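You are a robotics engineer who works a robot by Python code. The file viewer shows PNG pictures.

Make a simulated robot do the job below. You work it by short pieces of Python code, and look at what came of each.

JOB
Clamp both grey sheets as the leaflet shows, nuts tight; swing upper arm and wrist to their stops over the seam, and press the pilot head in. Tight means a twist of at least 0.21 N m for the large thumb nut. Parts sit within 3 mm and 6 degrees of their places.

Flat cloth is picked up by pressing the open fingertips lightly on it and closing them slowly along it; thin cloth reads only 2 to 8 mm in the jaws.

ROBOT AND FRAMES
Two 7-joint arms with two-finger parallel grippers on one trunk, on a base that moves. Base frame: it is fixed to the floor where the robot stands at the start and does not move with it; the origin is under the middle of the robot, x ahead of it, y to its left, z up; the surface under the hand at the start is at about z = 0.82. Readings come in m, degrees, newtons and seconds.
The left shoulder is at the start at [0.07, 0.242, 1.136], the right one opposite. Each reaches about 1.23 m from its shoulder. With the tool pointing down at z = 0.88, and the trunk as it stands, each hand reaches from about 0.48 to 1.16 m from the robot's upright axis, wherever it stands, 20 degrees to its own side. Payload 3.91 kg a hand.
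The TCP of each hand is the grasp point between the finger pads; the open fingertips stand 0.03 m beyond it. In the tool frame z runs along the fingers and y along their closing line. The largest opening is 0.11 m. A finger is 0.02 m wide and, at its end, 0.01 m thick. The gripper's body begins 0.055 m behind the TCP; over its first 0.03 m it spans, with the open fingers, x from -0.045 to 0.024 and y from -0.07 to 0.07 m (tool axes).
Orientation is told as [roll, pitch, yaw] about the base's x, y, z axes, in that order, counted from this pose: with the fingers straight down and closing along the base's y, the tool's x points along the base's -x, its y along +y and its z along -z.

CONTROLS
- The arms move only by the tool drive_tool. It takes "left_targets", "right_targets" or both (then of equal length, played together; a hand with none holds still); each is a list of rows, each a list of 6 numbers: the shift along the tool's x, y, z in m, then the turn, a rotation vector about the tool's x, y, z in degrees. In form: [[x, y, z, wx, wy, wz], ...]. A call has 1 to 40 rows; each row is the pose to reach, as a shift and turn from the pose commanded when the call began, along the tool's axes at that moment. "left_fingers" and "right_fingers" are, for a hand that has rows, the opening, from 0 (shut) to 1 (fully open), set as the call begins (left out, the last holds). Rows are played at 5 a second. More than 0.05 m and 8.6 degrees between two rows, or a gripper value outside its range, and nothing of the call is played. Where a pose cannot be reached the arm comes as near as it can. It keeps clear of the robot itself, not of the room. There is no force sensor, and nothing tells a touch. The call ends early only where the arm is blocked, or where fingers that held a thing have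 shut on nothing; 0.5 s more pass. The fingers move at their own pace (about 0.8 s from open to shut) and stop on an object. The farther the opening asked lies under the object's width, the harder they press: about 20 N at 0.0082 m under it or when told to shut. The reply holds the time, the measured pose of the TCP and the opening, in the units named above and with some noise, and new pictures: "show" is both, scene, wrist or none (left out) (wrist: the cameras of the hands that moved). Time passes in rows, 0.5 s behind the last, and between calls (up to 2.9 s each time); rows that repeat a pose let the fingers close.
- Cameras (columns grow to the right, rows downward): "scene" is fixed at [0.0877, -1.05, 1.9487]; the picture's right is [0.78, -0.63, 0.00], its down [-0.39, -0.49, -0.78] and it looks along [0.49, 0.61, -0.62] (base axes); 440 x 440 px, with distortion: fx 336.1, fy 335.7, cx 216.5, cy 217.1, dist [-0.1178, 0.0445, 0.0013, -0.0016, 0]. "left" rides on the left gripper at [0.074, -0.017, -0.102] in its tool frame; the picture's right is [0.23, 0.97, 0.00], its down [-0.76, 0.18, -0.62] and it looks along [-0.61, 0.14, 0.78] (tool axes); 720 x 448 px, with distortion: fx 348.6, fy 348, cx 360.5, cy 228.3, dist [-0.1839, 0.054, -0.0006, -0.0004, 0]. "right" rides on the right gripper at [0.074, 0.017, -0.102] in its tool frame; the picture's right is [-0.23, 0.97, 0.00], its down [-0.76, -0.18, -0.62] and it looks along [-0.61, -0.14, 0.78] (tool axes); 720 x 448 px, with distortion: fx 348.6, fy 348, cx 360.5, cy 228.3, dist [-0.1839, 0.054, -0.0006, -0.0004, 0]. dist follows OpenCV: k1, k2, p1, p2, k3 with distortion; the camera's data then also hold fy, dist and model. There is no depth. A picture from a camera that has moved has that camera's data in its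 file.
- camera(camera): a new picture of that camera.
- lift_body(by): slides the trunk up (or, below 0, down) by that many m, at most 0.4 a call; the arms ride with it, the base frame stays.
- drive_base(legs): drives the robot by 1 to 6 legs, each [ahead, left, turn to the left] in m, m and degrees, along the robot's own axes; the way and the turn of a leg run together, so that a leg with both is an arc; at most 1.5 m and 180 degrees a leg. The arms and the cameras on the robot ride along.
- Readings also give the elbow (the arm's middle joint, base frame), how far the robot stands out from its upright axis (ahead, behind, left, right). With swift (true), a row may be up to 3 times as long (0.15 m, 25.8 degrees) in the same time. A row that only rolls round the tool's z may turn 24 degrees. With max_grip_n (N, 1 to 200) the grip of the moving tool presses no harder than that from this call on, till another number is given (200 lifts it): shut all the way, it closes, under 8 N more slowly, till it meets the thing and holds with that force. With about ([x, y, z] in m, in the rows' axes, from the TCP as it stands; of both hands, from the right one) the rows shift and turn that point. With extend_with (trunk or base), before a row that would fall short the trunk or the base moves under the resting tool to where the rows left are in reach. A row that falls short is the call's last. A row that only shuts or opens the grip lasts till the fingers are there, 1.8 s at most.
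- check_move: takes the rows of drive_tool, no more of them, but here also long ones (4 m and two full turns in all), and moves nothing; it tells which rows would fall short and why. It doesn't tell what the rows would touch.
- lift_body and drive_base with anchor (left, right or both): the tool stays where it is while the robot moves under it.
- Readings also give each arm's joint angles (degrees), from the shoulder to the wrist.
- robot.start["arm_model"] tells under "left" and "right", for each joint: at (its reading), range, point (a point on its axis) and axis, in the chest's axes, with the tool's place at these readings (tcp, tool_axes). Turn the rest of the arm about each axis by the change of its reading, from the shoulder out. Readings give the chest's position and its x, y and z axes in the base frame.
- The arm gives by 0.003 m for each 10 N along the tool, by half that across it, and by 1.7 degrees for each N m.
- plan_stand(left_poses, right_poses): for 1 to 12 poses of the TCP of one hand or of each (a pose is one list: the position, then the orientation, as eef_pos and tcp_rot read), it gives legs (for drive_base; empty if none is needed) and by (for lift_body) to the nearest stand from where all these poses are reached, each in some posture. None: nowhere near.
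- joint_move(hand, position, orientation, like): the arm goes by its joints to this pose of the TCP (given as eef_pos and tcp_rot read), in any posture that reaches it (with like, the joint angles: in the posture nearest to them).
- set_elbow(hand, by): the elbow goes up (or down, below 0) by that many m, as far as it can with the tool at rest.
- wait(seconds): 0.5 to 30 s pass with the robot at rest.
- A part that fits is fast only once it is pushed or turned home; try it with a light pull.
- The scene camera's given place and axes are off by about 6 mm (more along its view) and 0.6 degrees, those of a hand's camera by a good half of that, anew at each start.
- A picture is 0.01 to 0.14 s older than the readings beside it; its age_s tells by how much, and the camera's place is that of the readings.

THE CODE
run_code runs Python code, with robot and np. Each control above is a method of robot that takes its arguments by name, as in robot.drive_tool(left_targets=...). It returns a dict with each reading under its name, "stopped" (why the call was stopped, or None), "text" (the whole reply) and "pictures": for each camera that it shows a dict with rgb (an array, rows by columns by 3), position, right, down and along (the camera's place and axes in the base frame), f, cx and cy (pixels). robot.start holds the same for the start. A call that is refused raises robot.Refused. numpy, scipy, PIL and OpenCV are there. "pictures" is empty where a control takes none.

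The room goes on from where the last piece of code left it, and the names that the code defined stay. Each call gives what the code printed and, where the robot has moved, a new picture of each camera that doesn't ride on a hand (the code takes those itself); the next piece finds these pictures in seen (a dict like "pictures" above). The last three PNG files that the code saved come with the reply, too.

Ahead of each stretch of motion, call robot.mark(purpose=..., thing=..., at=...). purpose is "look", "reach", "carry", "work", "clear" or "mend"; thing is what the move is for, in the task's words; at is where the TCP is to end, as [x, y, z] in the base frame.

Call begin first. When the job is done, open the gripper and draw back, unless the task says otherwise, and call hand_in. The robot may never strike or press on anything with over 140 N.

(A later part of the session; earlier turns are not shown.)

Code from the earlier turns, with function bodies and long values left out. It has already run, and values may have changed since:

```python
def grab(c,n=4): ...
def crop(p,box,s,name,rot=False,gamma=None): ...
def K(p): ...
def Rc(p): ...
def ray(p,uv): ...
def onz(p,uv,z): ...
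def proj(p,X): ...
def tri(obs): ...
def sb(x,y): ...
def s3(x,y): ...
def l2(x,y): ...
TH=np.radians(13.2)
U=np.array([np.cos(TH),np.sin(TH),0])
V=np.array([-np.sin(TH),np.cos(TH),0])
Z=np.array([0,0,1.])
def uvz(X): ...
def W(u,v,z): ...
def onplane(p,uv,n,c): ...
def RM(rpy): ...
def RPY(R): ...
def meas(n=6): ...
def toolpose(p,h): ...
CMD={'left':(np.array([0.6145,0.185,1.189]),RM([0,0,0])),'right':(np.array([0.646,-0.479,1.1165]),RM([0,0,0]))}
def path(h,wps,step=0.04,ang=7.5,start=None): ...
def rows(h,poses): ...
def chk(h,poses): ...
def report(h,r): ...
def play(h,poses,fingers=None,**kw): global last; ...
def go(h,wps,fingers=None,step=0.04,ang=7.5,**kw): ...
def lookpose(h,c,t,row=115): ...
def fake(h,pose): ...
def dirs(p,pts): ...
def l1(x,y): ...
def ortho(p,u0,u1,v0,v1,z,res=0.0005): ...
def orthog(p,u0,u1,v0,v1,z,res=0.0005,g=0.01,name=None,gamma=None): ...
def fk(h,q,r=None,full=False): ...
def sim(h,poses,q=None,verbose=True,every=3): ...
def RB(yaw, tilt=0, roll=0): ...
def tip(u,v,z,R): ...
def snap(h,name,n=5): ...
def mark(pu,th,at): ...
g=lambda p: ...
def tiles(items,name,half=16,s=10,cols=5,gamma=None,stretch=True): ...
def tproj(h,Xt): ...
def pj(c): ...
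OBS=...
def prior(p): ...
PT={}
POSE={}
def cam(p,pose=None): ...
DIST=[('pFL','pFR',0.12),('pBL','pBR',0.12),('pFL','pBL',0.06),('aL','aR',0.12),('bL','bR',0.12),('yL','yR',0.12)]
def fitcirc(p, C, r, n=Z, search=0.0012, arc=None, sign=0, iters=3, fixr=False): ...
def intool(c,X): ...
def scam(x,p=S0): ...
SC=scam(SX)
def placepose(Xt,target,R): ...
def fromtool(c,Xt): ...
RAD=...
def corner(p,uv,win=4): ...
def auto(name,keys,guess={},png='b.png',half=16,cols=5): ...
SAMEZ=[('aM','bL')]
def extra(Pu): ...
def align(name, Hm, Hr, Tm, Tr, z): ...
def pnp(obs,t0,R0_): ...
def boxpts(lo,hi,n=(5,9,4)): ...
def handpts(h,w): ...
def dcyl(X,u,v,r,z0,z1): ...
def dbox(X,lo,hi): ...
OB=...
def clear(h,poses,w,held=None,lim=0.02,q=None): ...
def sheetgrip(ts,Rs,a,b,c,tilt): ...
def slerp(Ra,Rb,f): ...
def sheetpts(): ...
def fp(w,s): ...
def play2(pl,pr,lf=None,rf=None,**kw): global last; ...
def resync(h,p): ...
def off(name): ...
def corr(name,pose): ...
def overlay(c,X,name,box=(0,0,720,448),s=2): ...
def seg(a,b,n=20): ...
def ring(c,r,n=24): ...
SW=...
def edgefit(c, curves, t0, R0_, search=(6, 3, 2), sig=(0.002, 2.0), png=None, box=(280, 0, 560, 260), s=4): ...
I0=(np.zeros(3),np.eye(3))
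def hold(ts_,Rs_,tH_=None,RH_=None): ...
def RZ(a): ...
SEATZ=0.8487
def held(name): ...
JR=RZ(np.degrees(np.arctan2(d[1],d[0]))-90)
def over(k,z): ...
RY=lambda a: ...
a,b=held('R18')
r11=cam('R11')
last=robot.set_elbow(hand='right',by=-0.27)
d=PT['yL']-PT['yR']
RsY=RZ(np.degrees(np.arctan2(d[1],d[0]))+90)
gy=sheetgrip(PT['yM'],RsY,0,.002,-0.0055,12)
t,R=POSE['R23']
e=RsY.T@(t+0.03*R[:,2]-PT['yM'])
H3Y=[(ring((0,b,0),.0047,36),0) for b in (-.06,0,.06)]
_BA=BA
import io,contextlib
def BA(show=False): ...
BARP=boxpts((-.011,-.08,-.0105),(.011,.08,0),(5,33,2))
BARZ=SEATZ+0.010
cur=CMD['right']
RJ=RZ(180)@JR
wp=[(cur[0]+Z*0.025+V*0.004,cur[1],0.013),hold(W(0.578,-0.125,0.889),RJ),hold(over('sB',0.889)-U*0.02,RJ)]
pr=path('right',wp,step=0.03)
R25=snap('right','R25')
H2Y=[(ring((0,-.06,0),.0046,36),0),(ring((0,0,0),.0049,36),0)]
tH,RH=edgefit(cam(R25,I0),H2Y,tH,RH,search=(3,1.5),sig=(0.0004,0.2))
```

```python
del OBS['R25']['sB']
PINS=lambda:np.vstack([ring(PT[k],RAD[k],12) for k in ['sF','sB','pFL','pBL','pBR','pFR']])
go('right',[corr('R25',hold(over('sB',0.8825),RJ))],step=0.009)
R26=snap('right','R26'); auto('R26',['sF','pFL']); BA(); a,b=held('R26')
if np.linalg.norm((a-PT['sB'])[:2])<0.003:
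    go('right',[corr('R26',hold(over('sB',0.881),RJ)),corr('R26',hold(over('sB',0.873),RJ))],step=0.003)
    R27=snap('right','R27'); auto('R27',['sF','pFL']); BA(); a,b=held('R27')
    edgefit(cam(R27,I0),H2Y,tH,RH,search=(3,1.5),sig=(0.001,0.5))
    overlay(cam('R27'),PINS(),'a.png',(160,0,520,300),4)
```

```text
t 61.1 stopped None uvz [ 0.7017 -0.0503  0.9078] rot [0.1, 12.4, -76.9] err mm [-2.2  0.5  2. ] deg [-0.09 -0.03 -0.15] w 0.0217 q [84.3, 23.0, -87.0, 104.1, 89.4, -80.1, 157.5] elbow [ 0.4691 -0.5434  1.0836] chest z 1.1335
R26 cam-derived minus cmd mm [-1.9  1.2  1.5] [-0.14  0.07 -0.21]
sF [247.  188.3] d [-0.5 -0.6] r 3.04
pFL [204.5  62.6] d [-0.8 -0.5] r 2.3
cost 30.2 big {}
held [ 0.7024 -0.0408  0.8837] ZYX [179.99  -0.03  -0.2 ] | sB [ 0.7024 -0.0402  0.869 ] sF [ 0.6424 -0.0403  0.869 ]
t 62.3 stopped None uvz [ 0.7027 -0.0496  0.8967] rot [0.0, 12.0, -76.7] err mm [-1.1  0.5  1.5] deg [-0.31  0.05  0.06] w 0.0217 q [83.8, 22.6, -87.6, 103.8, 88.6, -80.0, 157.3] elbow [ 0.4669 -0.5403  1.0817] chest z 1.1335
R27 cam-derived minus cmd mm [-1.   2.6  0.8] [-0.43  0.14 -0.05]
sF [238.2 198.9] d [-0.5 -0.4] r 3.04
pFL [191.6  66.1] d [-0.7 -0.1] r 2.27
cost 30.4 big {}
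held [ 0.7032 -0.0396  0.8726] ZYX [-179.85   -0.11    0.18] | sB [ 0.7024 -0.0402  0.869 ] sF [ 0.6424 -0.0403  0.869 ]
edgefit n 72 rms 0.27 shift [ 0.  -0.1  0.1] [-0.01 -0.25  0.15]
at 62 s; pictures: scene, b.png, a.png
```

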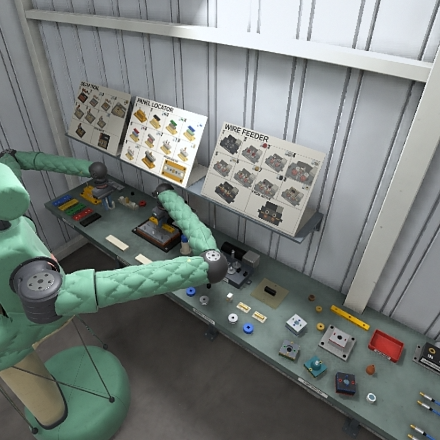

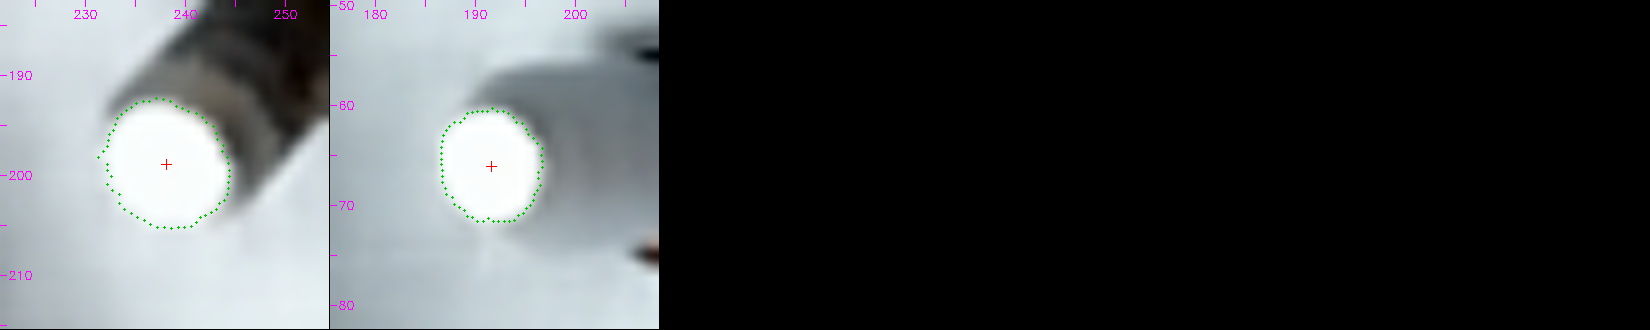

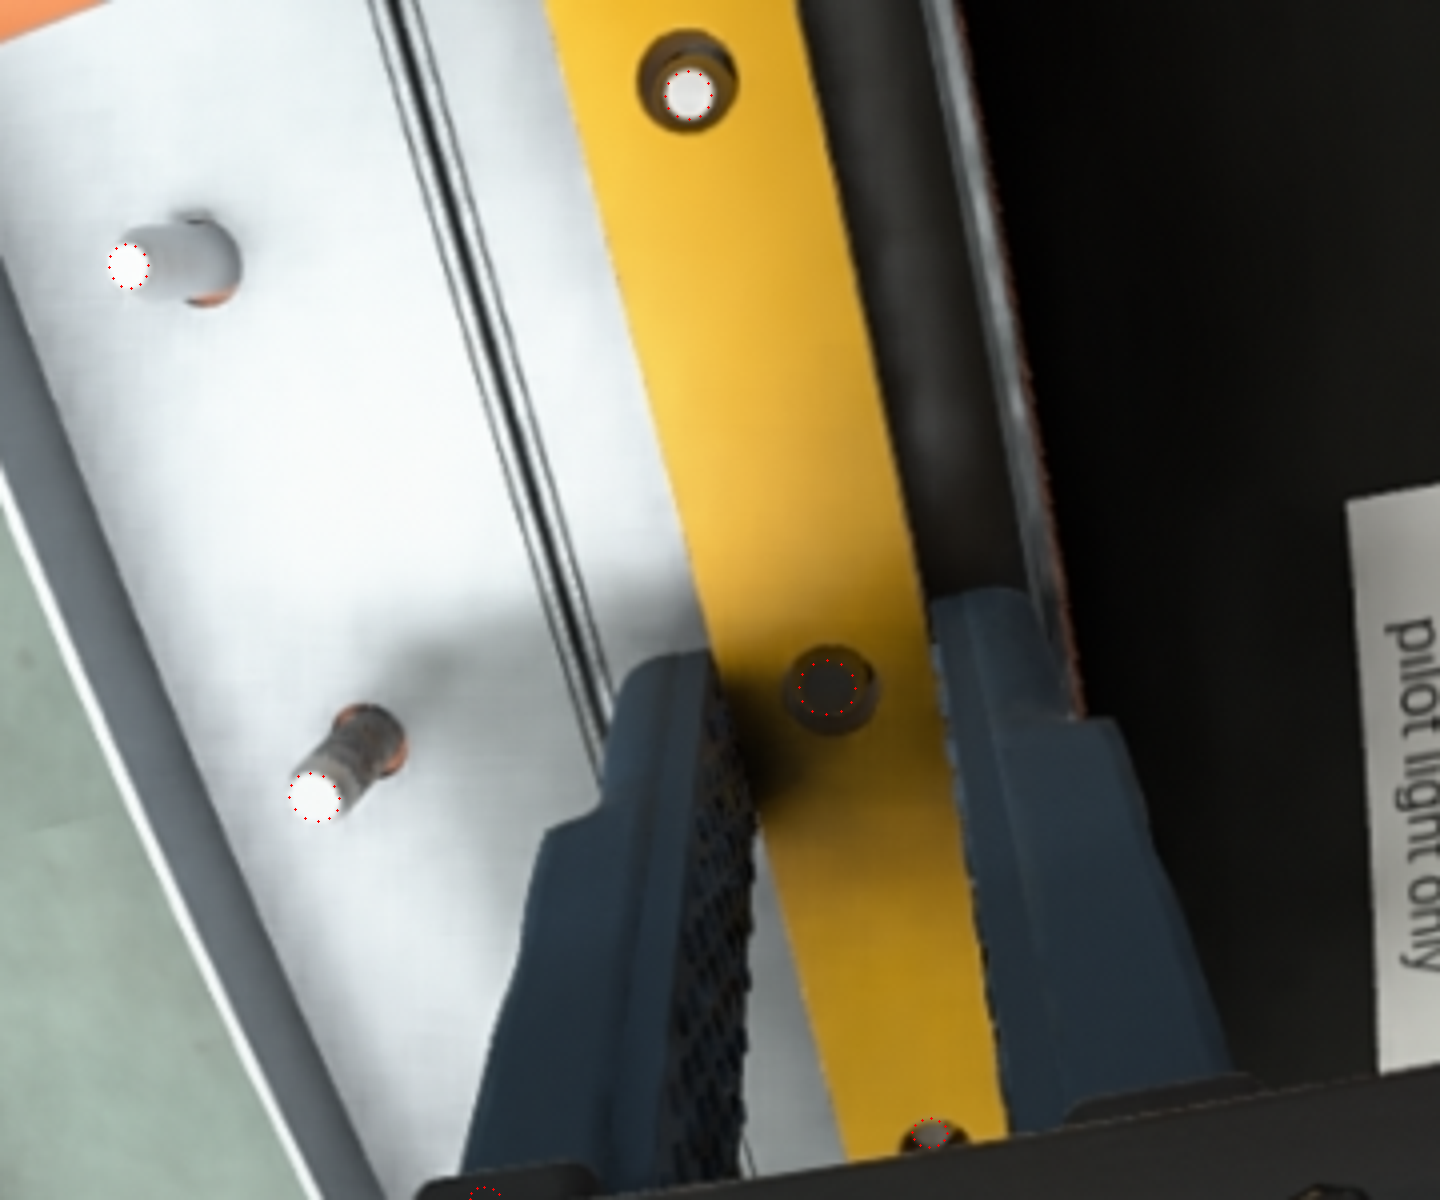

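```python
go('right',[corr('R27',hold(over('sB',0.869)-U*0.0001,RJ)),corr('R27',hold(over('sB',BARZ-0.0003)-U*0.0001,RJ))],step=0.004)
R28=snap('right','R28'); auto('R28',['sF','pFL','sB']); BA(); a,b=held('R28')
edgefit(cam(R28,I0),[(seg((s*.011,-.06,0),(s*.011,-.015,0),20),0) for s in (1,-1)],tH,RH,search=(3,1.5),sig=(0.001,0.5))
BW=np.vstack([seg((s*.011,-.08,0),(s*.011,.08,0),33) for s in (1,-1)]+[seg((-.011,s*.08,0),(.011,s*.08,0),6) for s in (1,-1)]+[ring((0,b_,0),.0047) for b_ in (-.06,0,.06)])
if a[2]<BARZ+0.0015:
    cur=CMD['right']; mark('clear','yellow clamp bar',cur[0]+Z*0.027)
    play('right',[cur],fingers=0.235)
    go('right',[(cur[0]+Z*0.027,cur[1],0.014)])
    R29=snap('right','R29'); auto('R29',['sF','pFL','pBL']); BA()
    overlay(cam('R29'),over('sB',BARZ)+BW@JR.T,'a.png',(160,0,520,300),4)
S4=grab('scene',8)
r1=cam('R1'); r0=cam('R0')
crop(S4,(280,270,420,370),11,'c.png')
```

```text
t 63.4 stopped None uvz [ 0.7031 -0.0499  0.8854] rot [0.1, 12.2, -76.6] err mm [0.3 0.9 4.5] deg [-0.3   0.06  0.29] w 0.0217 q [82.9, 22.8, -87.9, 103.7, 87.7, -79.3, 157.0] elbow [ 0.4698 -0.5405  1.0745] chest z 1.134
R28 cam-derived minus cmd mm [-0.1  1.2  4.7] [-0.34  0.12  0.17]
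sF [228.4 207.2] d [ 0.1 -0.1] r 3.04
pFL [177.7  65.3] d [0.4 0.7] r 2.27
sB [365.8 179. ] d [0.1 0.8] r 3.19
cost 31.3 big {}
held [ 0.703  -0.0402  0.8612] ZYX [-179.73   -0.02   -0.05] | sB [ 0.7024 -0.0402  0.869 ] sF [ 0.6423 -0.0403  0.869 ]
edgefit n 40 rms 0.17 shift [-0.1 -0.1  0.7] [-0.1  -0.13  0.33]
at 63 s; pictures: scene, b.png, c.png
```

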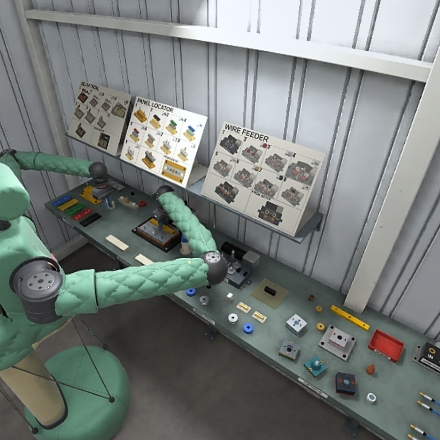

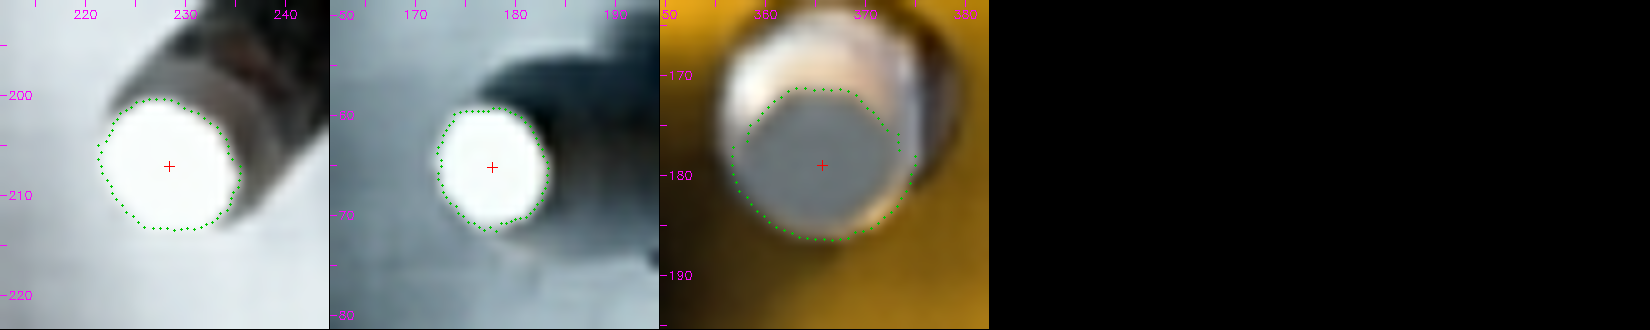

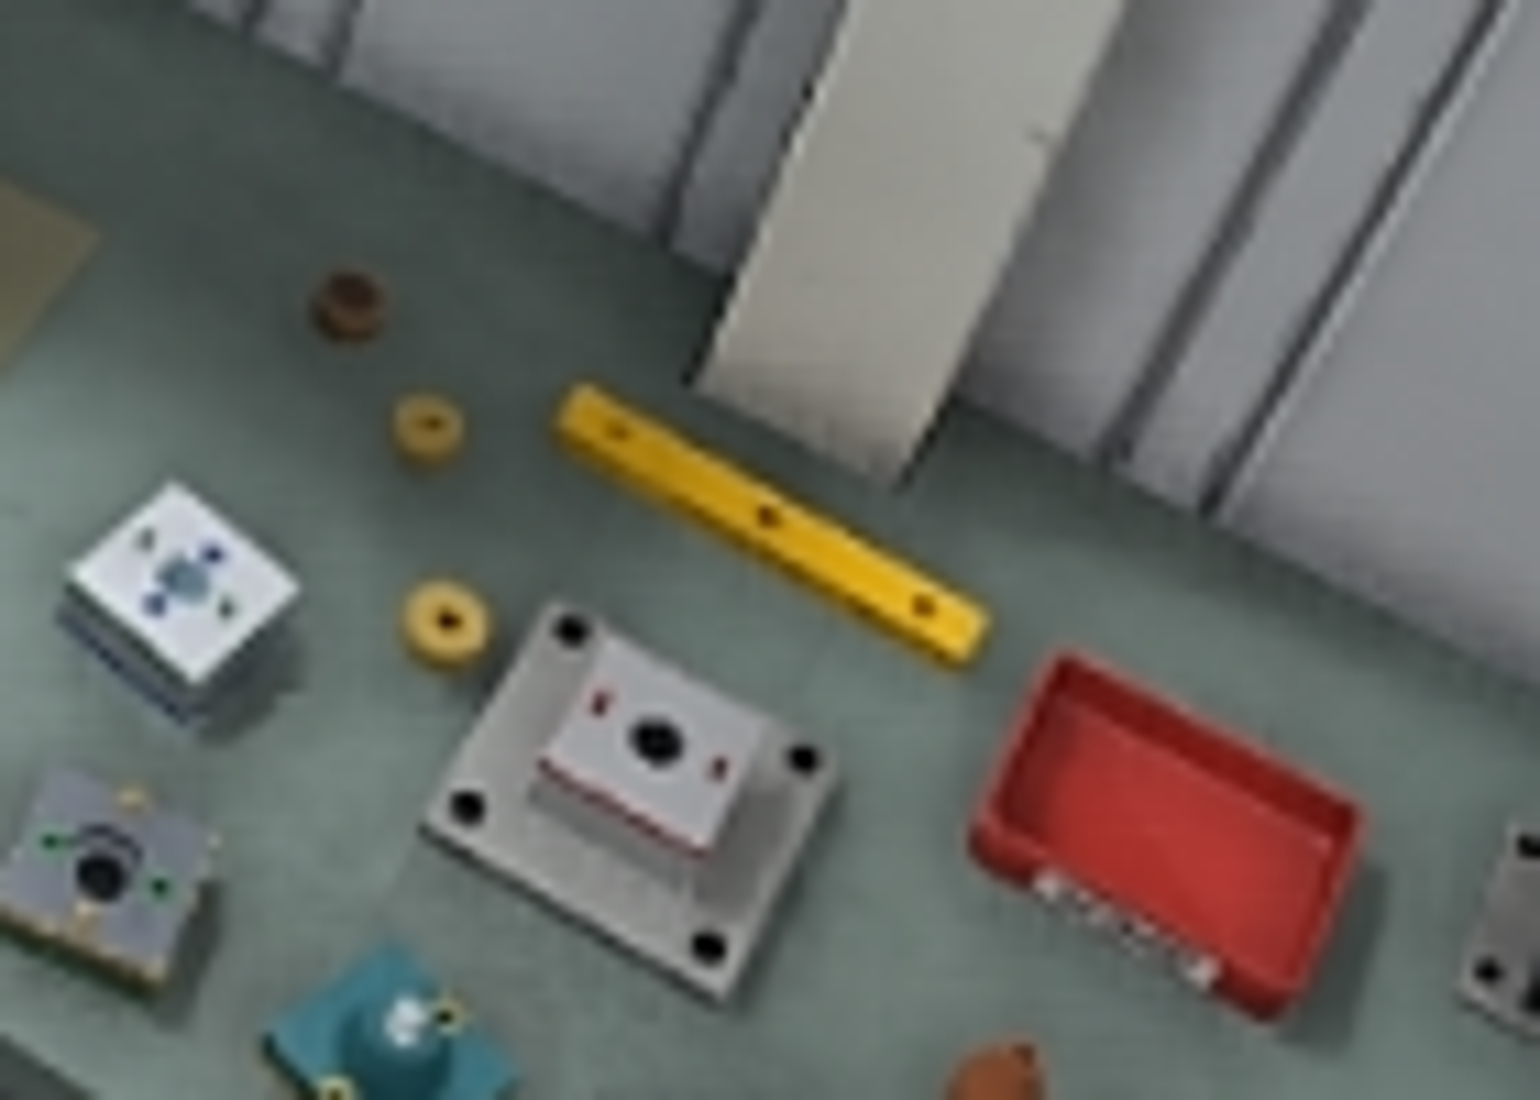

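```python
def barwire(th): return np.vstack([BW]+[seg((s*.011,-.08,-th),(s*.011,.08,-th),33) for s in (1,-1)]+[seg((-.011,s*.08,-th),(.011,s*.08,-th),6) for s in (1,-1)])
overlay(cam('R14'),PT['yM']+barwire(.012)@RsY.T,'c.png',(290,190,370,270),6)
overlay(cam('R17'),PT['yM']+barwire(.012)@RsY.T,'a.png',(260,220,340,300),10)
overlay(cam('L8'),PT['yM']+barwire(.012)@RsY.T,'b.png',(580,40,700,150),8)
crop(R28,(160,0,520,300),4,'c.png')
```

```text
at 63 s; pictures: a.png, b.png, c.png
```

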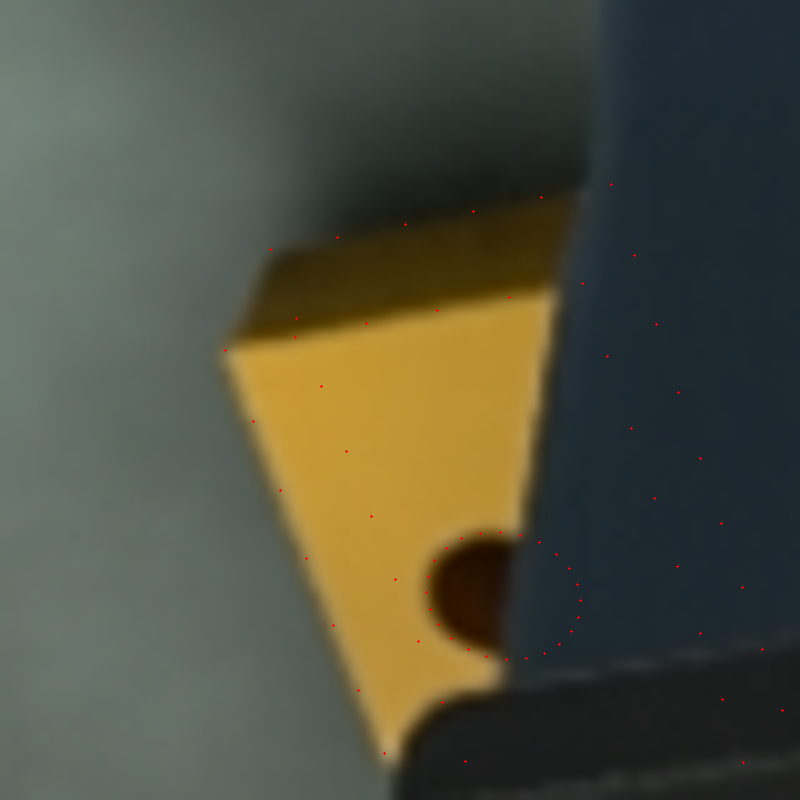

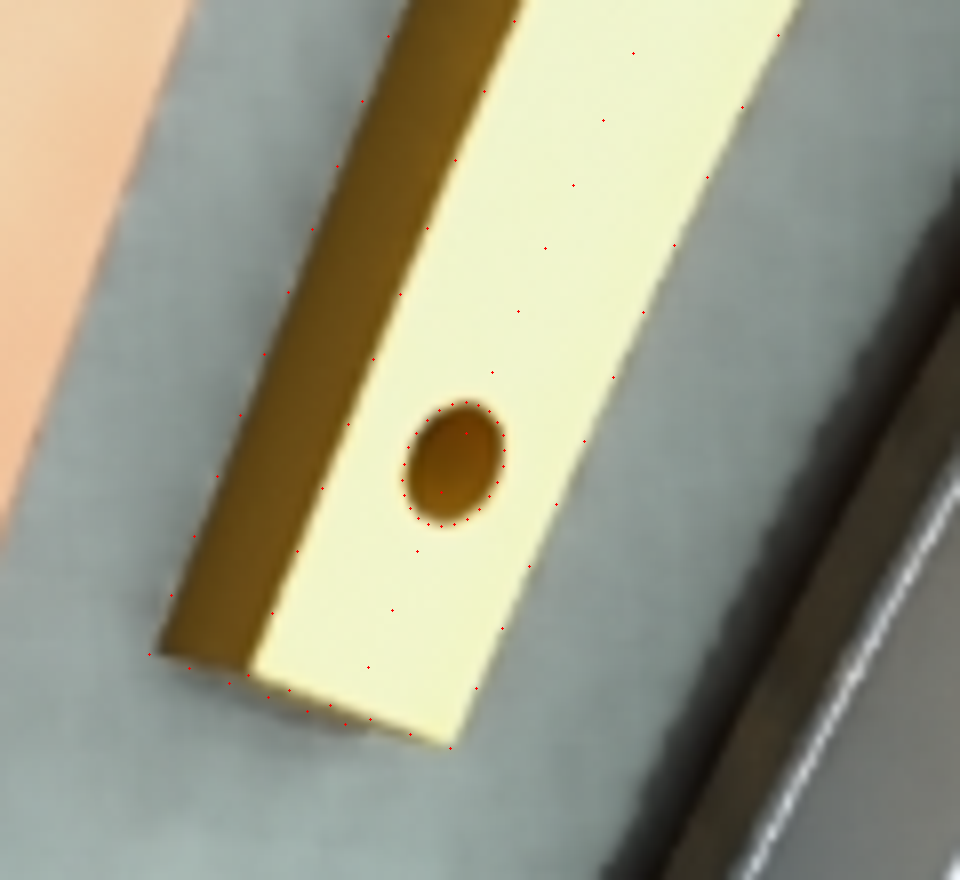

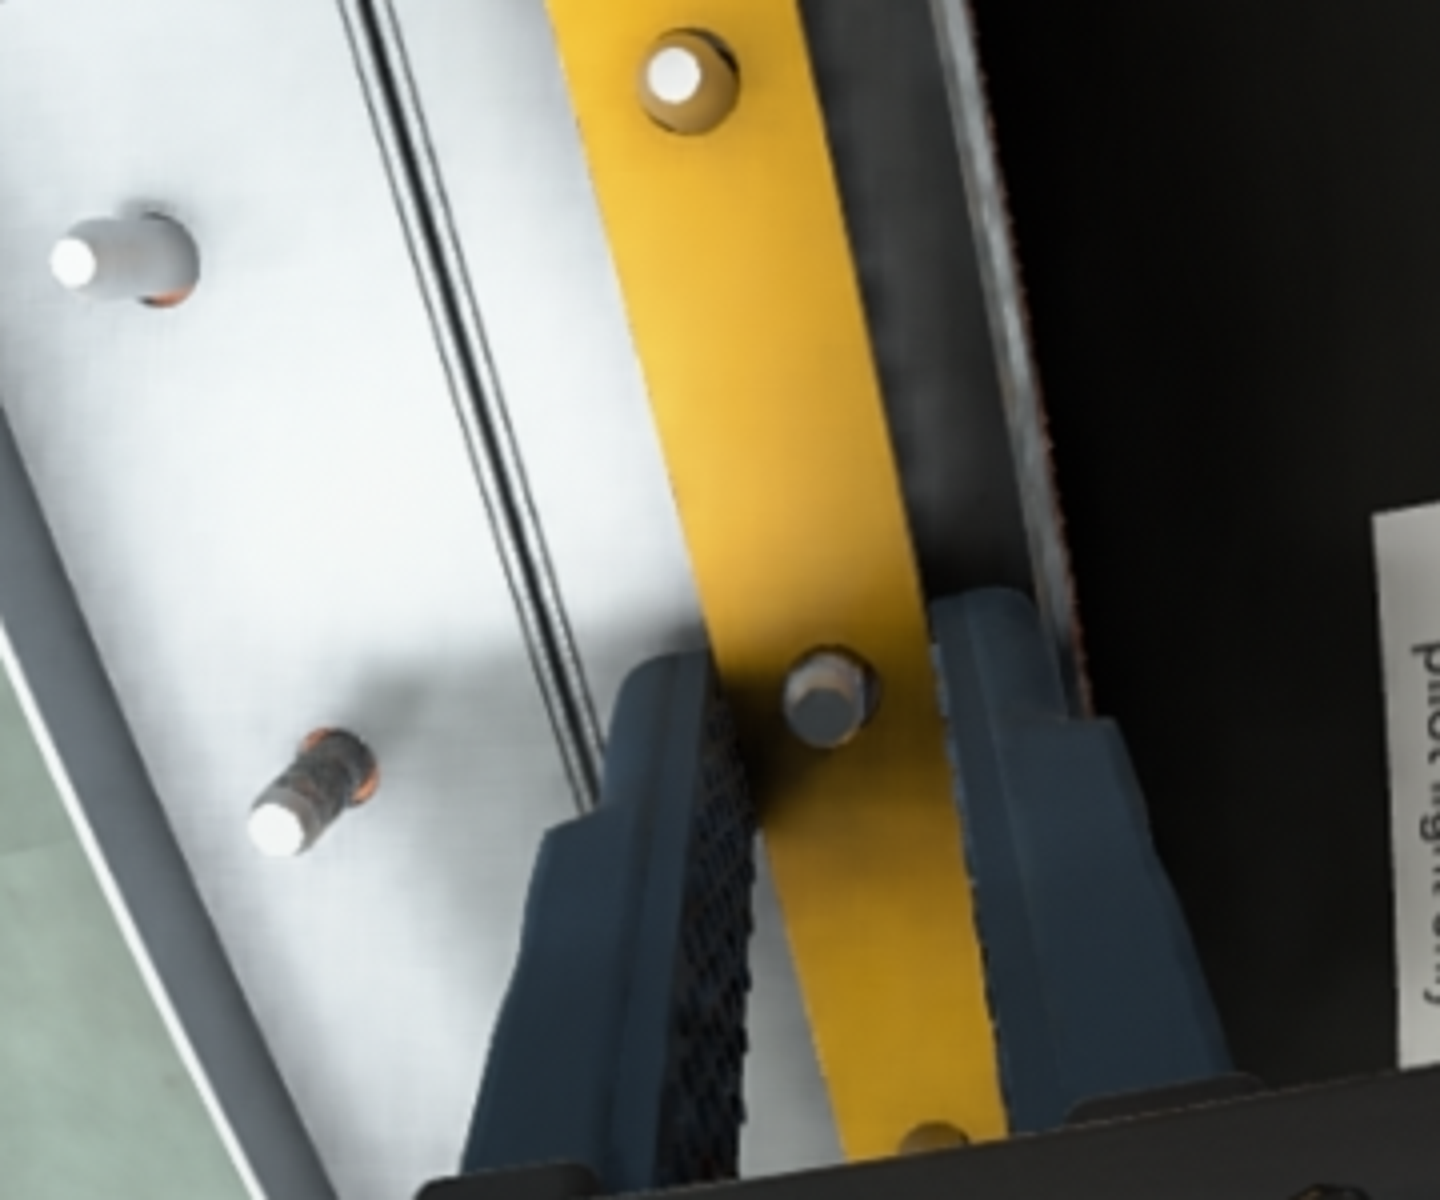

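```python
BARZ=0.861; BARP=boxpts((-.011,-.08,-.012),(.011,.08,0),(5,33,2))
cur=CMD['right']; mark('clear','yellow clamp bar',cur[0]+Z*0.029)
play('right',[(cur[0]+Z*0.0015-U*0.0005,cur[1])],fingers=0.235)
go('right',[(cur[0]+Z*0.029-U*0.0005,cur[1],0.014)])
R29=snap('right','R29'); auto('R29',['sF','pFL','pBL']); BA()
overlay(cam('R29'),over('sB',BARZ)+BW@JR.T,'a.png',(160,0,520,300),4)
def sc(x,y): return (280+(x+.5)/11-.5,270+(y+.5)/11-.5)
r1=cam('R1'); r0=cam('R0')
for k,a,z in [('barL',(619,431),.831),('barM',(767,517),.831),('barR',(924,606),.831),('pilL',(692,388),.819),('pilR',(893,490),.819),('nutS',(430,424),.831),('nutB',(448,621),.831),('plateBL',(552,598),.825),('plateBR',(845,768),.825),('plateFL',(420,822),.825),('wall',(680,250),.819),('tray',(1062,652),.845)]:
    print(k,uvz(onz(SC,sc(*a),z)))
print('r0',uvz(onz(r0,l2(530,592),.831)),uvz(onz(r0,l2(472,606),.831)),uvz(onz(r0,l2(550,543),.831)),'r1',uvz(onz(r1,l2(430,618),.831)),uvz(onz(r1,l2(406,512),.831)))
for k,a,b in [('blocktop',(657,743),(305,548)),('white',(182,578),(441,437)),('teal',(406,1018),(184,402)),('grey',(102,873),(298,325))]:
    X,e=tri([(SC,sc(*a)),(r1,l2(*b))]); print(k,uvz(X),e)
```

```text
t 64.4 stopped None uvz [ 0.7018 -0.0504  0.8842] rot [0.0, 12.2, -76.6] err mm [-0.5  0.3  1.8] deg [-0.32  0.16  0.31] w 0.0258 q [82.9, 22.8, -87.9, 103.8, 87.7, -79.4, 157.0] elbow [ 0.4698 -0.5405  1.0745] chest z 1.1339
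t 65.5 stopped None uvz [ 0.7029 -0.0517  0.911 ] rot [0.1, 12.2, -76.6] err mm [ 0.5 -0.9  1.1] deg [-0.3   0.06  0.29] w 0.0258 q [84.7, 22.8, -87.2, 103.9, 89.6, -80.4, 157.2] elbow [ 0.4686 -0.5406  1.0889] chest z 1.1341
R29 cam-derived minus cmd mm [0.6 1.7 0.6] [-0.49  0.08  0.11]
sF [246.8 185.8] d [-1.3  0.5] r 3.05
pFL [205.6  62.6] d [-1.3  0.8] r 2.24
pBL [334.5  24. ] d [-1.7  0.7] r 2.24
cost 31.7 big {}
barL [ 0.7853 -0.9362  0.831 ]
barM [ 0.7823 -0.9954  0.831 ]
barR [ 0.78   -1.0559  0.831 ]
pilL [ 0.831  -0.9499  0.819 ]
pilR [ 0.8323 -1.0291  0.819 ]
nutS [ 0.7456 -0.8779  0.831 ]
nutB [ 0.6716 -0.9193  0.831 ]
plateBL [ 0.7073 -0.9449  0.825 ]
plateBR [ 0.7044 -1.0561  0.825 ]
plateFL [ 0.5972 -0.945   0.825 ]
wall [ 0.8915 -0.9206  0.819 ]
tray [ 0.7792 -1.1024  0.845 ]
r0 [ 0.7879 -0.935   0.831 ] [ 0.7815 -0.9958  0.831 ] [ 0.7456 -0.8831  0.831 ] r1 [ 0.779  -0.9931  0.831 ] [ 0.6694 -0.923   0.831 ]
blocktop [ 0.6486 -0.9999  0.8583] [array([-0.1,  0.2]), array([0.2, 0.6])]
white [ 0.6176 -0.8383  0.8483] [array([-0.1,  0.2]), array([0.1, 0.6])]
teal [ 0.5088 -0.9742  0.8585] [array([-0.,  0.]), array([0. , 0.1])]
grey [ 0.5076 -0.8704  0.8416] [array([ 0.3, -0.3]), array([-0.1, -1.3])]
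at 66 s; pictures: scene, b.png, a.png
```

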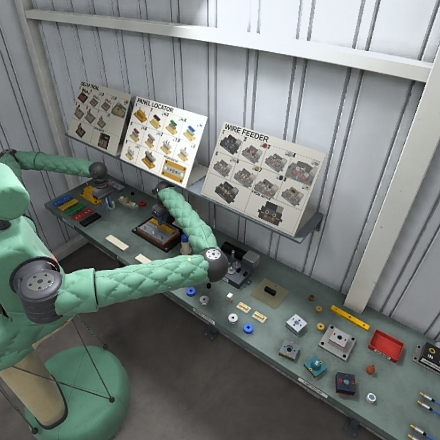

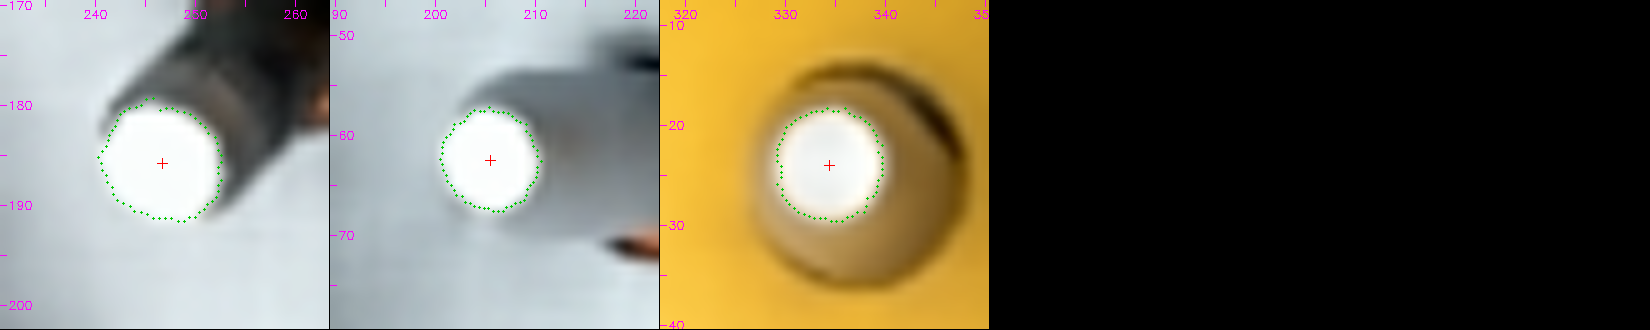

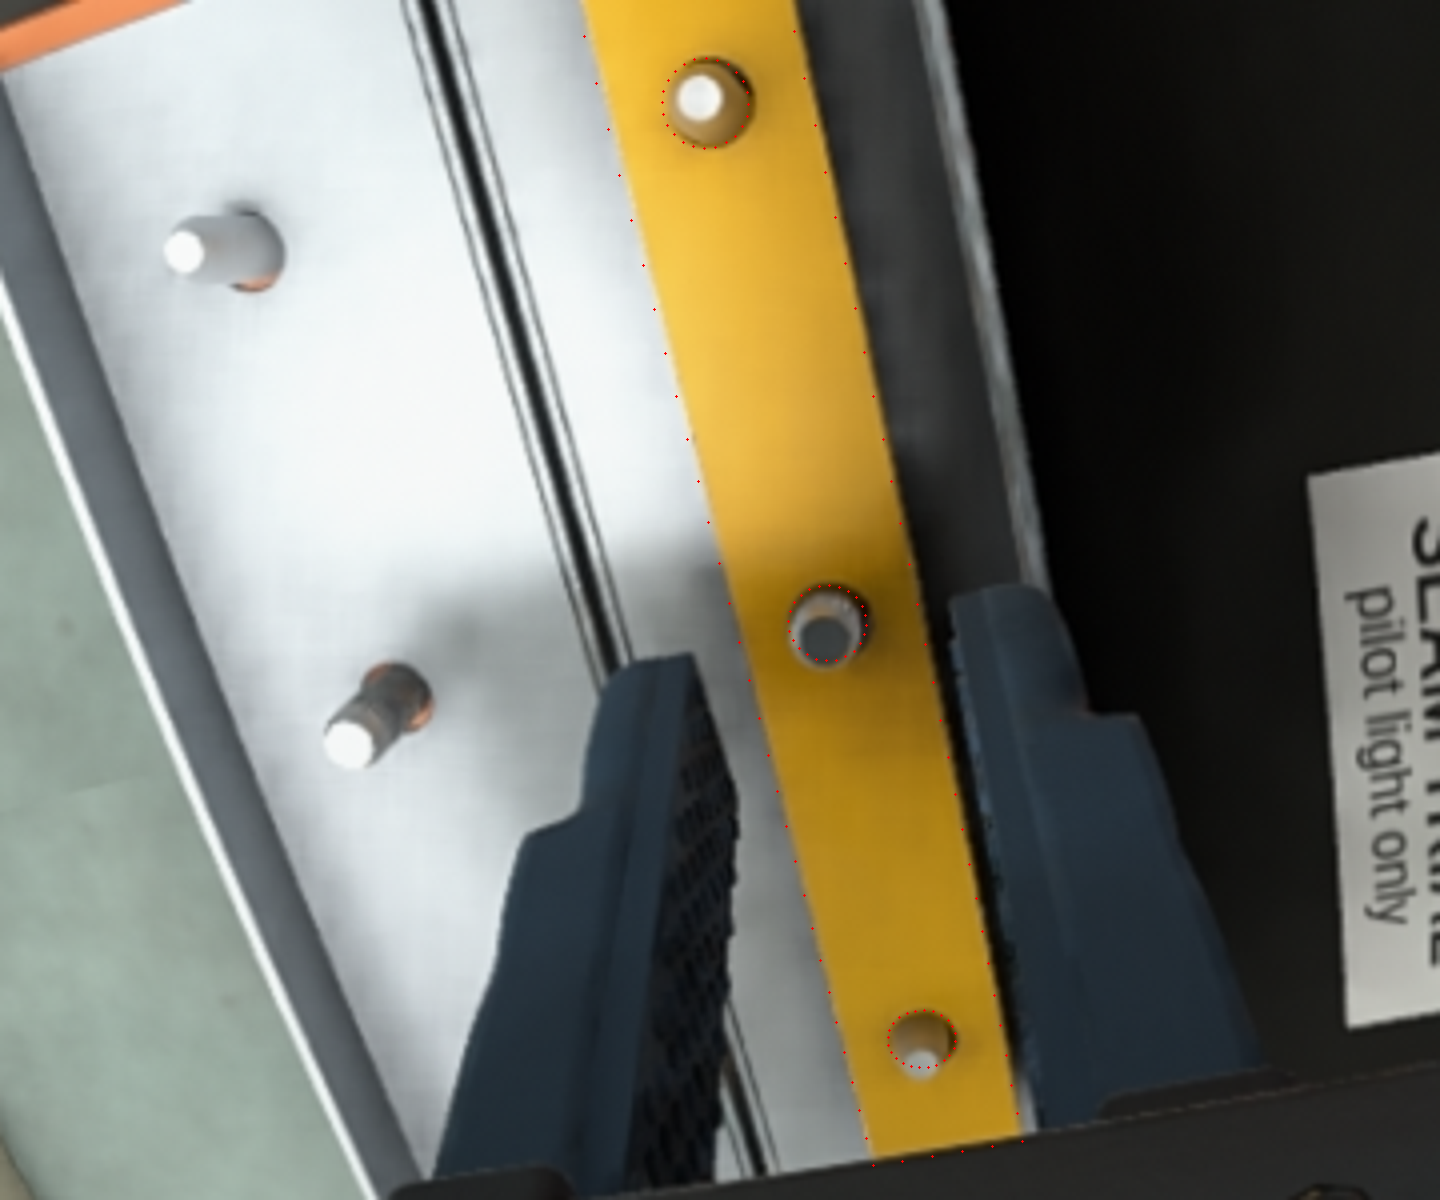

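```python
OB['pillar']=(dbox,((.831,-1.03,0),(1,-.949,3))); OB['wall']=(dbox,((.885,-2,0),(1,2,3)))
OB['block']=(dbox,((.61,-1.035,.82),(.685,-.965,.872))); OB['white']=(dbox,((.58,-.875,.82),(.655,-.80,.86))); OB['cover']=(dbox,((.63,-.74,.82),(.76,-.61,.85))); OB['nutS']=(dcyl,(.7456,-.88,.012,.82,.832))
OB['barB']=(dbox,((.691,-.121,.84),(.714,.04,.861)))
def RG2(yaw,tilt,roll): return RZ(np.degrees(TH)+yaw+90)@RY(-roll)@RZ(-np.degrees(TH))@RB(-90,tilt)
Rg=RG2(-93,-15,7); print(uvz(Rg[:,2]),uvz(Rg[:,1]))
g2=tip(.782,-.995,.8255,Rg)
cur=CMD['right']
wp=[tip(0.62,-0.10,0.895,cur[1]),tip(0.565,-0.24,0.905,slerp(cur[1],Rg,.15)),tip(0.565,-0.60,0.915,slerp(cur[1],Rg,.6)),tip(0.735,-0.95,0.90,Rg)]
pr=path('right',wp,step=0.045); q=clear('right',pr,0.034); sim('right',pr,every=5)
fut=path('right',[tip(.782,-.995,.85,Rg),g2],start=pr[-1]); clear('right',fut,0.032,q=q)
r=chk('right',pr+fut)
if 'every row' in r['text']:
    mark('reach','second yellow clamp bar',g2[0])
    play('right',pr,fingers=0.3)
    R30=snap('right','R30'); crop(R30,(0,0,720,448),2,'a.png')
```

```text
[ 0.104  -0.2646 -0.9587] [ 0.9912 -0.0519  0.1219]
clear: forearm-shelf 18@0, neck-shelf 18@0 | n 24 q [ 88.  57. -90.  57.  76. -79.  82.] elbow [ 0.234 -0.743  1.127]
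4 q [ 85.  40. -87. 121.  90. -82. 158.] elbow [ 0.367 -0.658  1.103] wrist [ 0.589 -0.21   1.116] res 0.0001
9 q [ 87.  59. -87. 123.  89. -86. 142.] elbow [ 0.212 -0.752  1.124] wrist [ 0.556 -0.389  1.128] res 0.0
14 q [ 88.  73. -88. 114.  84. -88. 120.] elbow [ 0.091 -0.784  1.134] wrist [ 0.55  -0.584  1.134] res 0.0
19 q [ 88.  67. -89.  87.  79. -85. 100.] elbow [ 0.14  -0.775  1.132] wrist [ 0.64  -0.755  1.122] res 0.0
23 q [ 88.  57. -90.  57.  76. -79.  82.] elbow [ 0.234 -0.743  1.127] wrist [ 0.712 -0.892  1.111] res 0.0
clear: fing-bench -0@3, body-pillar 0@2 | n 4 q [ 83.  45. -89.  32.  79. -72.  71.] elbow [ 0.329 -0.687  1.089]
every row is in reach
t 71.5 stopped None uvz [ 0.734  -0.9402  0.9294] rot [7.1, -15.0, -81.7] err mm [2.1 1.9 0.6] deg [-0.13  0.12 -0.07] w 0.0329 q [88.3, 57.7, -88.9, 59.5, 75.2, -80.0, 83.8] elbow [ 0.2241 -0.7526  1.1287] chest z 1.1354
R30 cam-derived minus cmd mm [1.7 3.1 0.3] [-0.24  0.09  0.05]
at 72 s; pictures: scene, a.png
```

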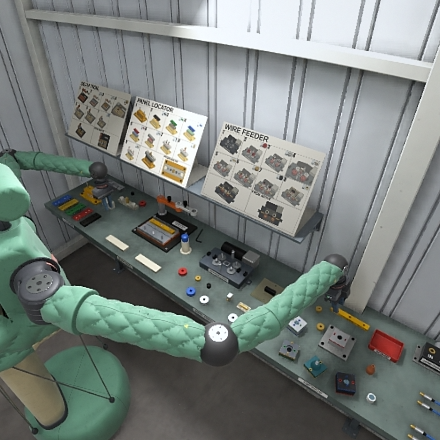

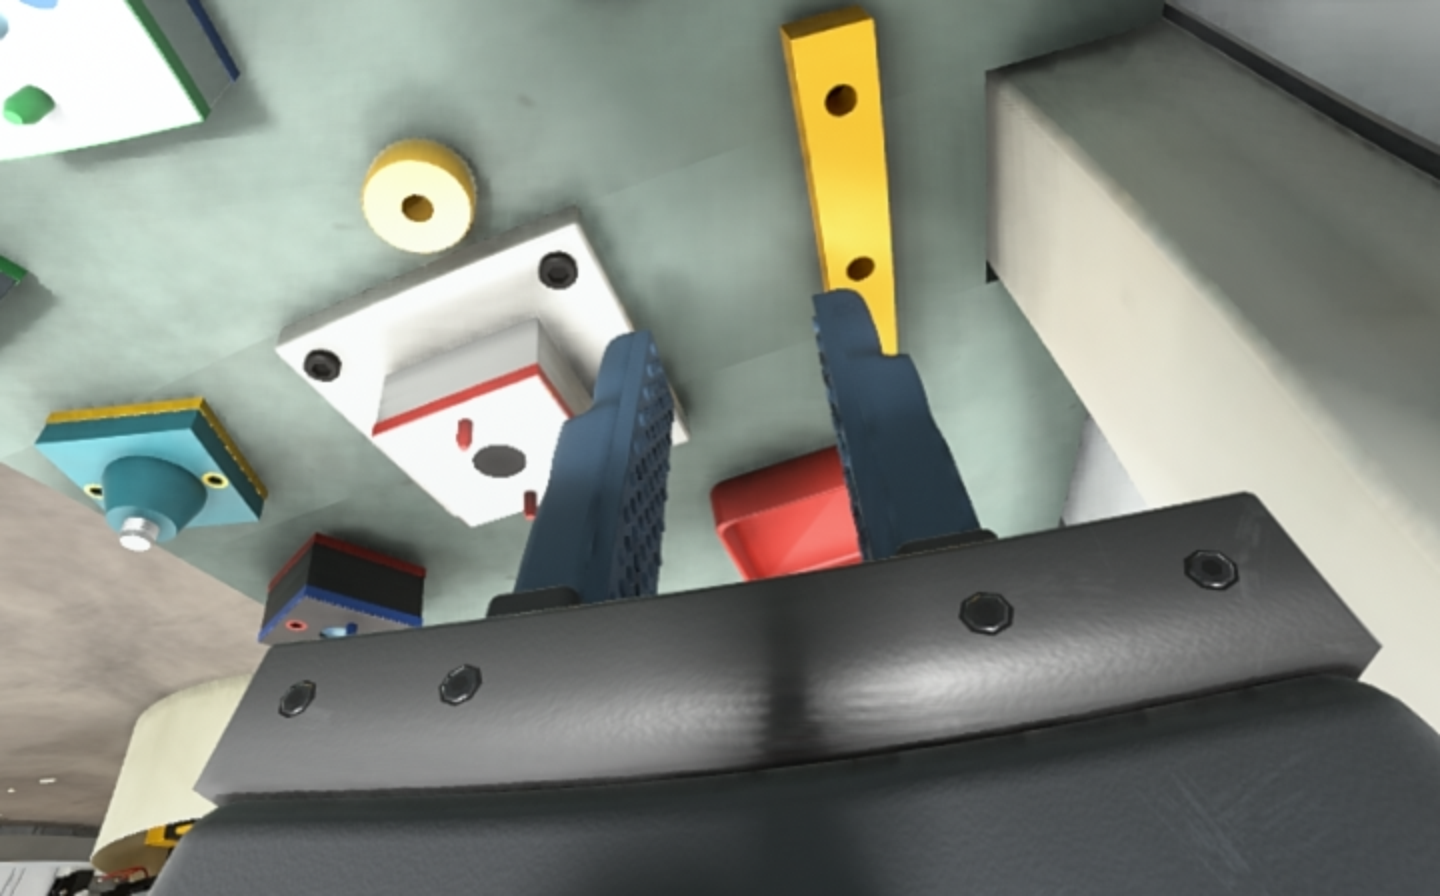

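```python
r30=cam('R30')
for k,a in {'zL':(841,99),'zM':(860,268),'nR':(418,208)}.items(): PT[k]=onz(r30,l2(*a),0.8312)
RAD.update(zL=.0046,zM=.0049,nR=.004); SAMEZ+=[('zL','yM'),('zM','yM')]; DIST.append(('zL','zM',0.06))
auto('R30',['zL','zM']); BA(['zL','zM']); r30=cam('R30')
print('nut',uvz(onz(r30,l2(418,208),.831)))
print('notch',uvz(onz(r30,l2(987,72),.819)),uvz(onz(r30,l2(987,282),.819)),uvz(onz(r30,l2(1163,18),.819)))
o=uvz(r30['position']); print(o)
for a in [(990,262),(1143,505),(1085,400),(1440,735),(1005,95),(1200,270),(1440,512)]:
    d=uvz(ray(r30,l2(*a))); print(a,'du/dv',round(d[0]/d[1],3),'u at v=-1.03:',round(o[0]+d[0]/d[1]*(-1.03-o[1]),4),'u at -0.95',round(o[0]+d[0]/d[1]*(-.95-o[1]),4))
o=uvz(SC['position'])
for a in [(695,385),(850,5),(890,487),(1125,5)]: print(uvz(onplane(SC,sc(*a),U,0.835)))
crop(R30,(470,0,720,280),4,'a.png')
```

```text
zL [420.1  49.8] d [-0.2  0.6] r 4.53
zM [429.7 134. ] d [-0.   0.2] r 4.78
cost 31.7 big {}
zL [ 0.7824 -0.9369  0.8312]
zM [ 0.7798 -0.9968  0.8312]
nut [ 0.6641 -0.9233  0.831 ]
notch [ 0.8305 -0.9483  0.819 ] [ 0.8306 -1.0332  0.819 ] [ 0.8885 -0.9469  0.819 ]
[ 0.7423 -0.8417  1.0088]
(990, 262) du/dv -0.491 u at v=-1.03: 0.8348 u at -0.95 0.7955
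(1143, 505) du/dv -0.482 u at v=-1.03: 0.8331 u at -0.95 0.7945
(1085, 400) du/dv -0.494 u at v=-1.03: 0.8353 u at -0.95 0.7958
(1440, 735) du/dv -0.657 u at v=-1.03: 0.8661 u at -0.95 0.8135
(1005, 95) du/dv -0.812 u at v=-1.03: 0.8952 u at -0.95 0.8302
(1200, 270) du/dv -0.851 u at v=-1.03: 0.9025 u at -0.95 0.8344
(1440, 512) du/dv -0.873 u at v=-1.03: 0.9066 u at -0.95 0.8368
[ 0.835  -0.9501  0.8168]
[ 0.835  -0.9501  1.0276]
[ 0.835  -1.0277  0.8167]
[ 0.835  -1.0293  1.0796]
at 72 s; pictures: b.png, a.png
```

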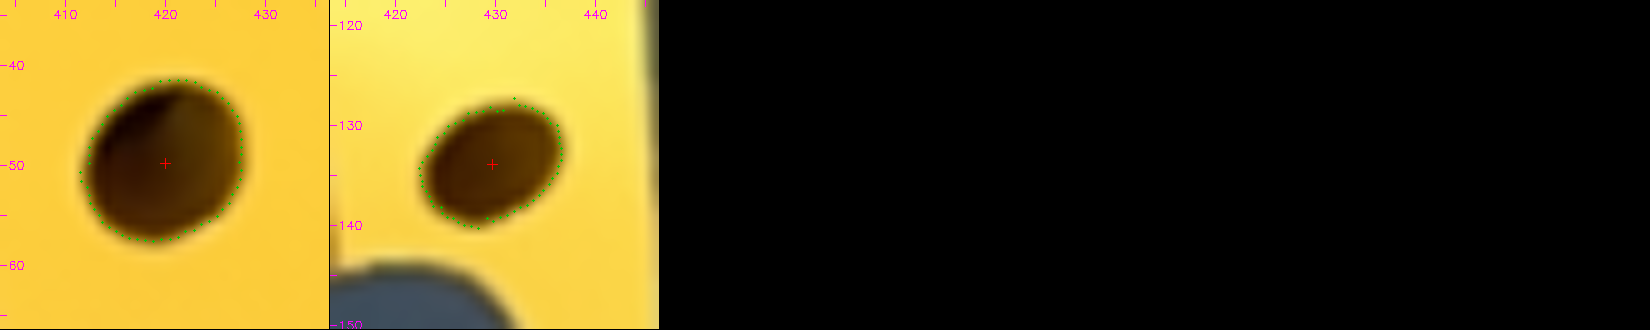

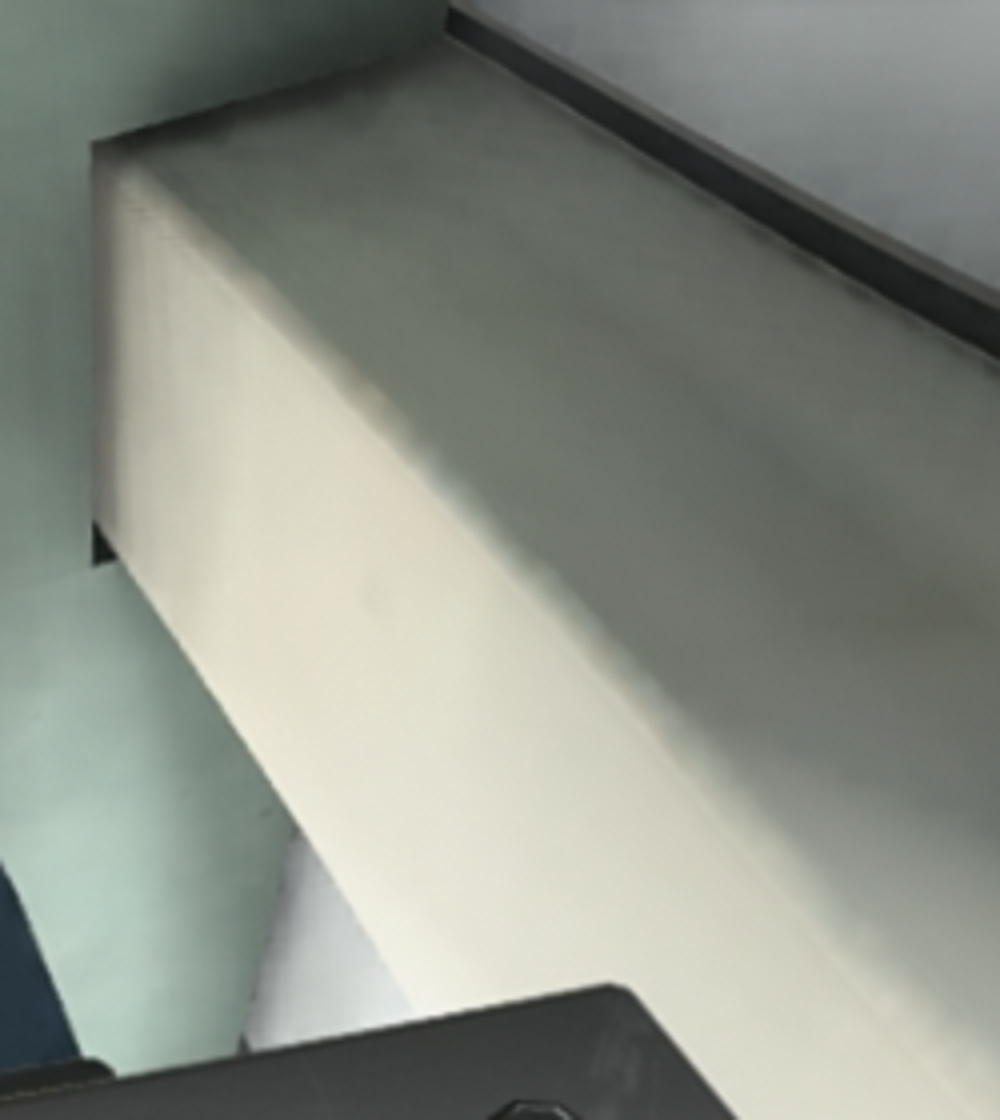

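```python
OB['pillar']=(dbox,((.834,-1.03,0),(1,-.951,3))); OB['bench']=(dbox,((.43,-2,.78),(.9,.68,.819)))
def bar2():
    d=PT['zL']-PT['zM']; yw=np.degrees(np.arctan2(d[1],d[0])); return RZ(yw+90),RG2(yw-180-np.degrees(TH),-13,5)
RsZ,Rg=bar2(); zm=uvz(PT['zM'])
g2=tip(zm[0],zm[1],.8254,Rg); h=tip(zm[0]-0.003,zm[1]+0.003,.843,Rg)
pr=path('right',[tip(zm[0]-0.012,zm[1]+0.012,.865,Rg),h],step=0.025); clear('right',pr+[g2],0.032)
go('right',[corr('R30',p) for p in [tip(zm[0]-0.012,zm[1]+0.012,.865,Rg),h]],step=0.025)
R31=snap('right','R31'); crop(R31,(0,0,720,448),2,'a.png')
PT['zR']=2*PT['zM']-PT['zL']; RAD['zR']=.0046; SAMEZ.append(('zR','yM')); DIST+=[('zR','zM',0.06),('zR','zL',0.12)]
auto('R31',['zL','zM','zR']); BA(['zL','zM','zR'])
t,R=POSE['R31']; print(uvz(t+0.03*R[:,2]))
```

```text
clear: fing-bench 2@5, body-pillar 3@5 | n 6 q [ 83.  43. -88.  27.  80. -74.  66.] elbow [ 0.344 -0.677  1.087]
t 72.9 stopped None uvz [ 0.7749 -0.9886  0.873 ] rot [5.2, -12.6, -80.7] err mm [1.9 0.4 1.2] deg [ 0.21  0.07 -0.2 ] w 0.0329 q [84.4, 46.7, -86.6, 35.3, 78.2, -76.6, 70.1] elbow [ 0.3126 -0.6978  1.0959] chest z 1.134
R31 cam-derived minus cmd mm [1.4 1.8 0.3] [ 0.05  0.02 -0.22]
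zL [338.8  29.8] d [ 0.5 -1.5] r 4.57
zM [373.5 157.6] d [ 0.4 -1.5] r 4.92
zR [393.4 234.5] d [ 0.3 -1.2] r 4.44
cost 31.9 big {}
zL [ 0.7826 -0.9367  0.8311]
zM [ 0.78   -0.9966  0.8311]
zR [ 0.7773 -1.0566  0.8311]
[ 0.7765 -0.995   0.8437]
at 73 s; pictures: scene, a.png, b.png
```

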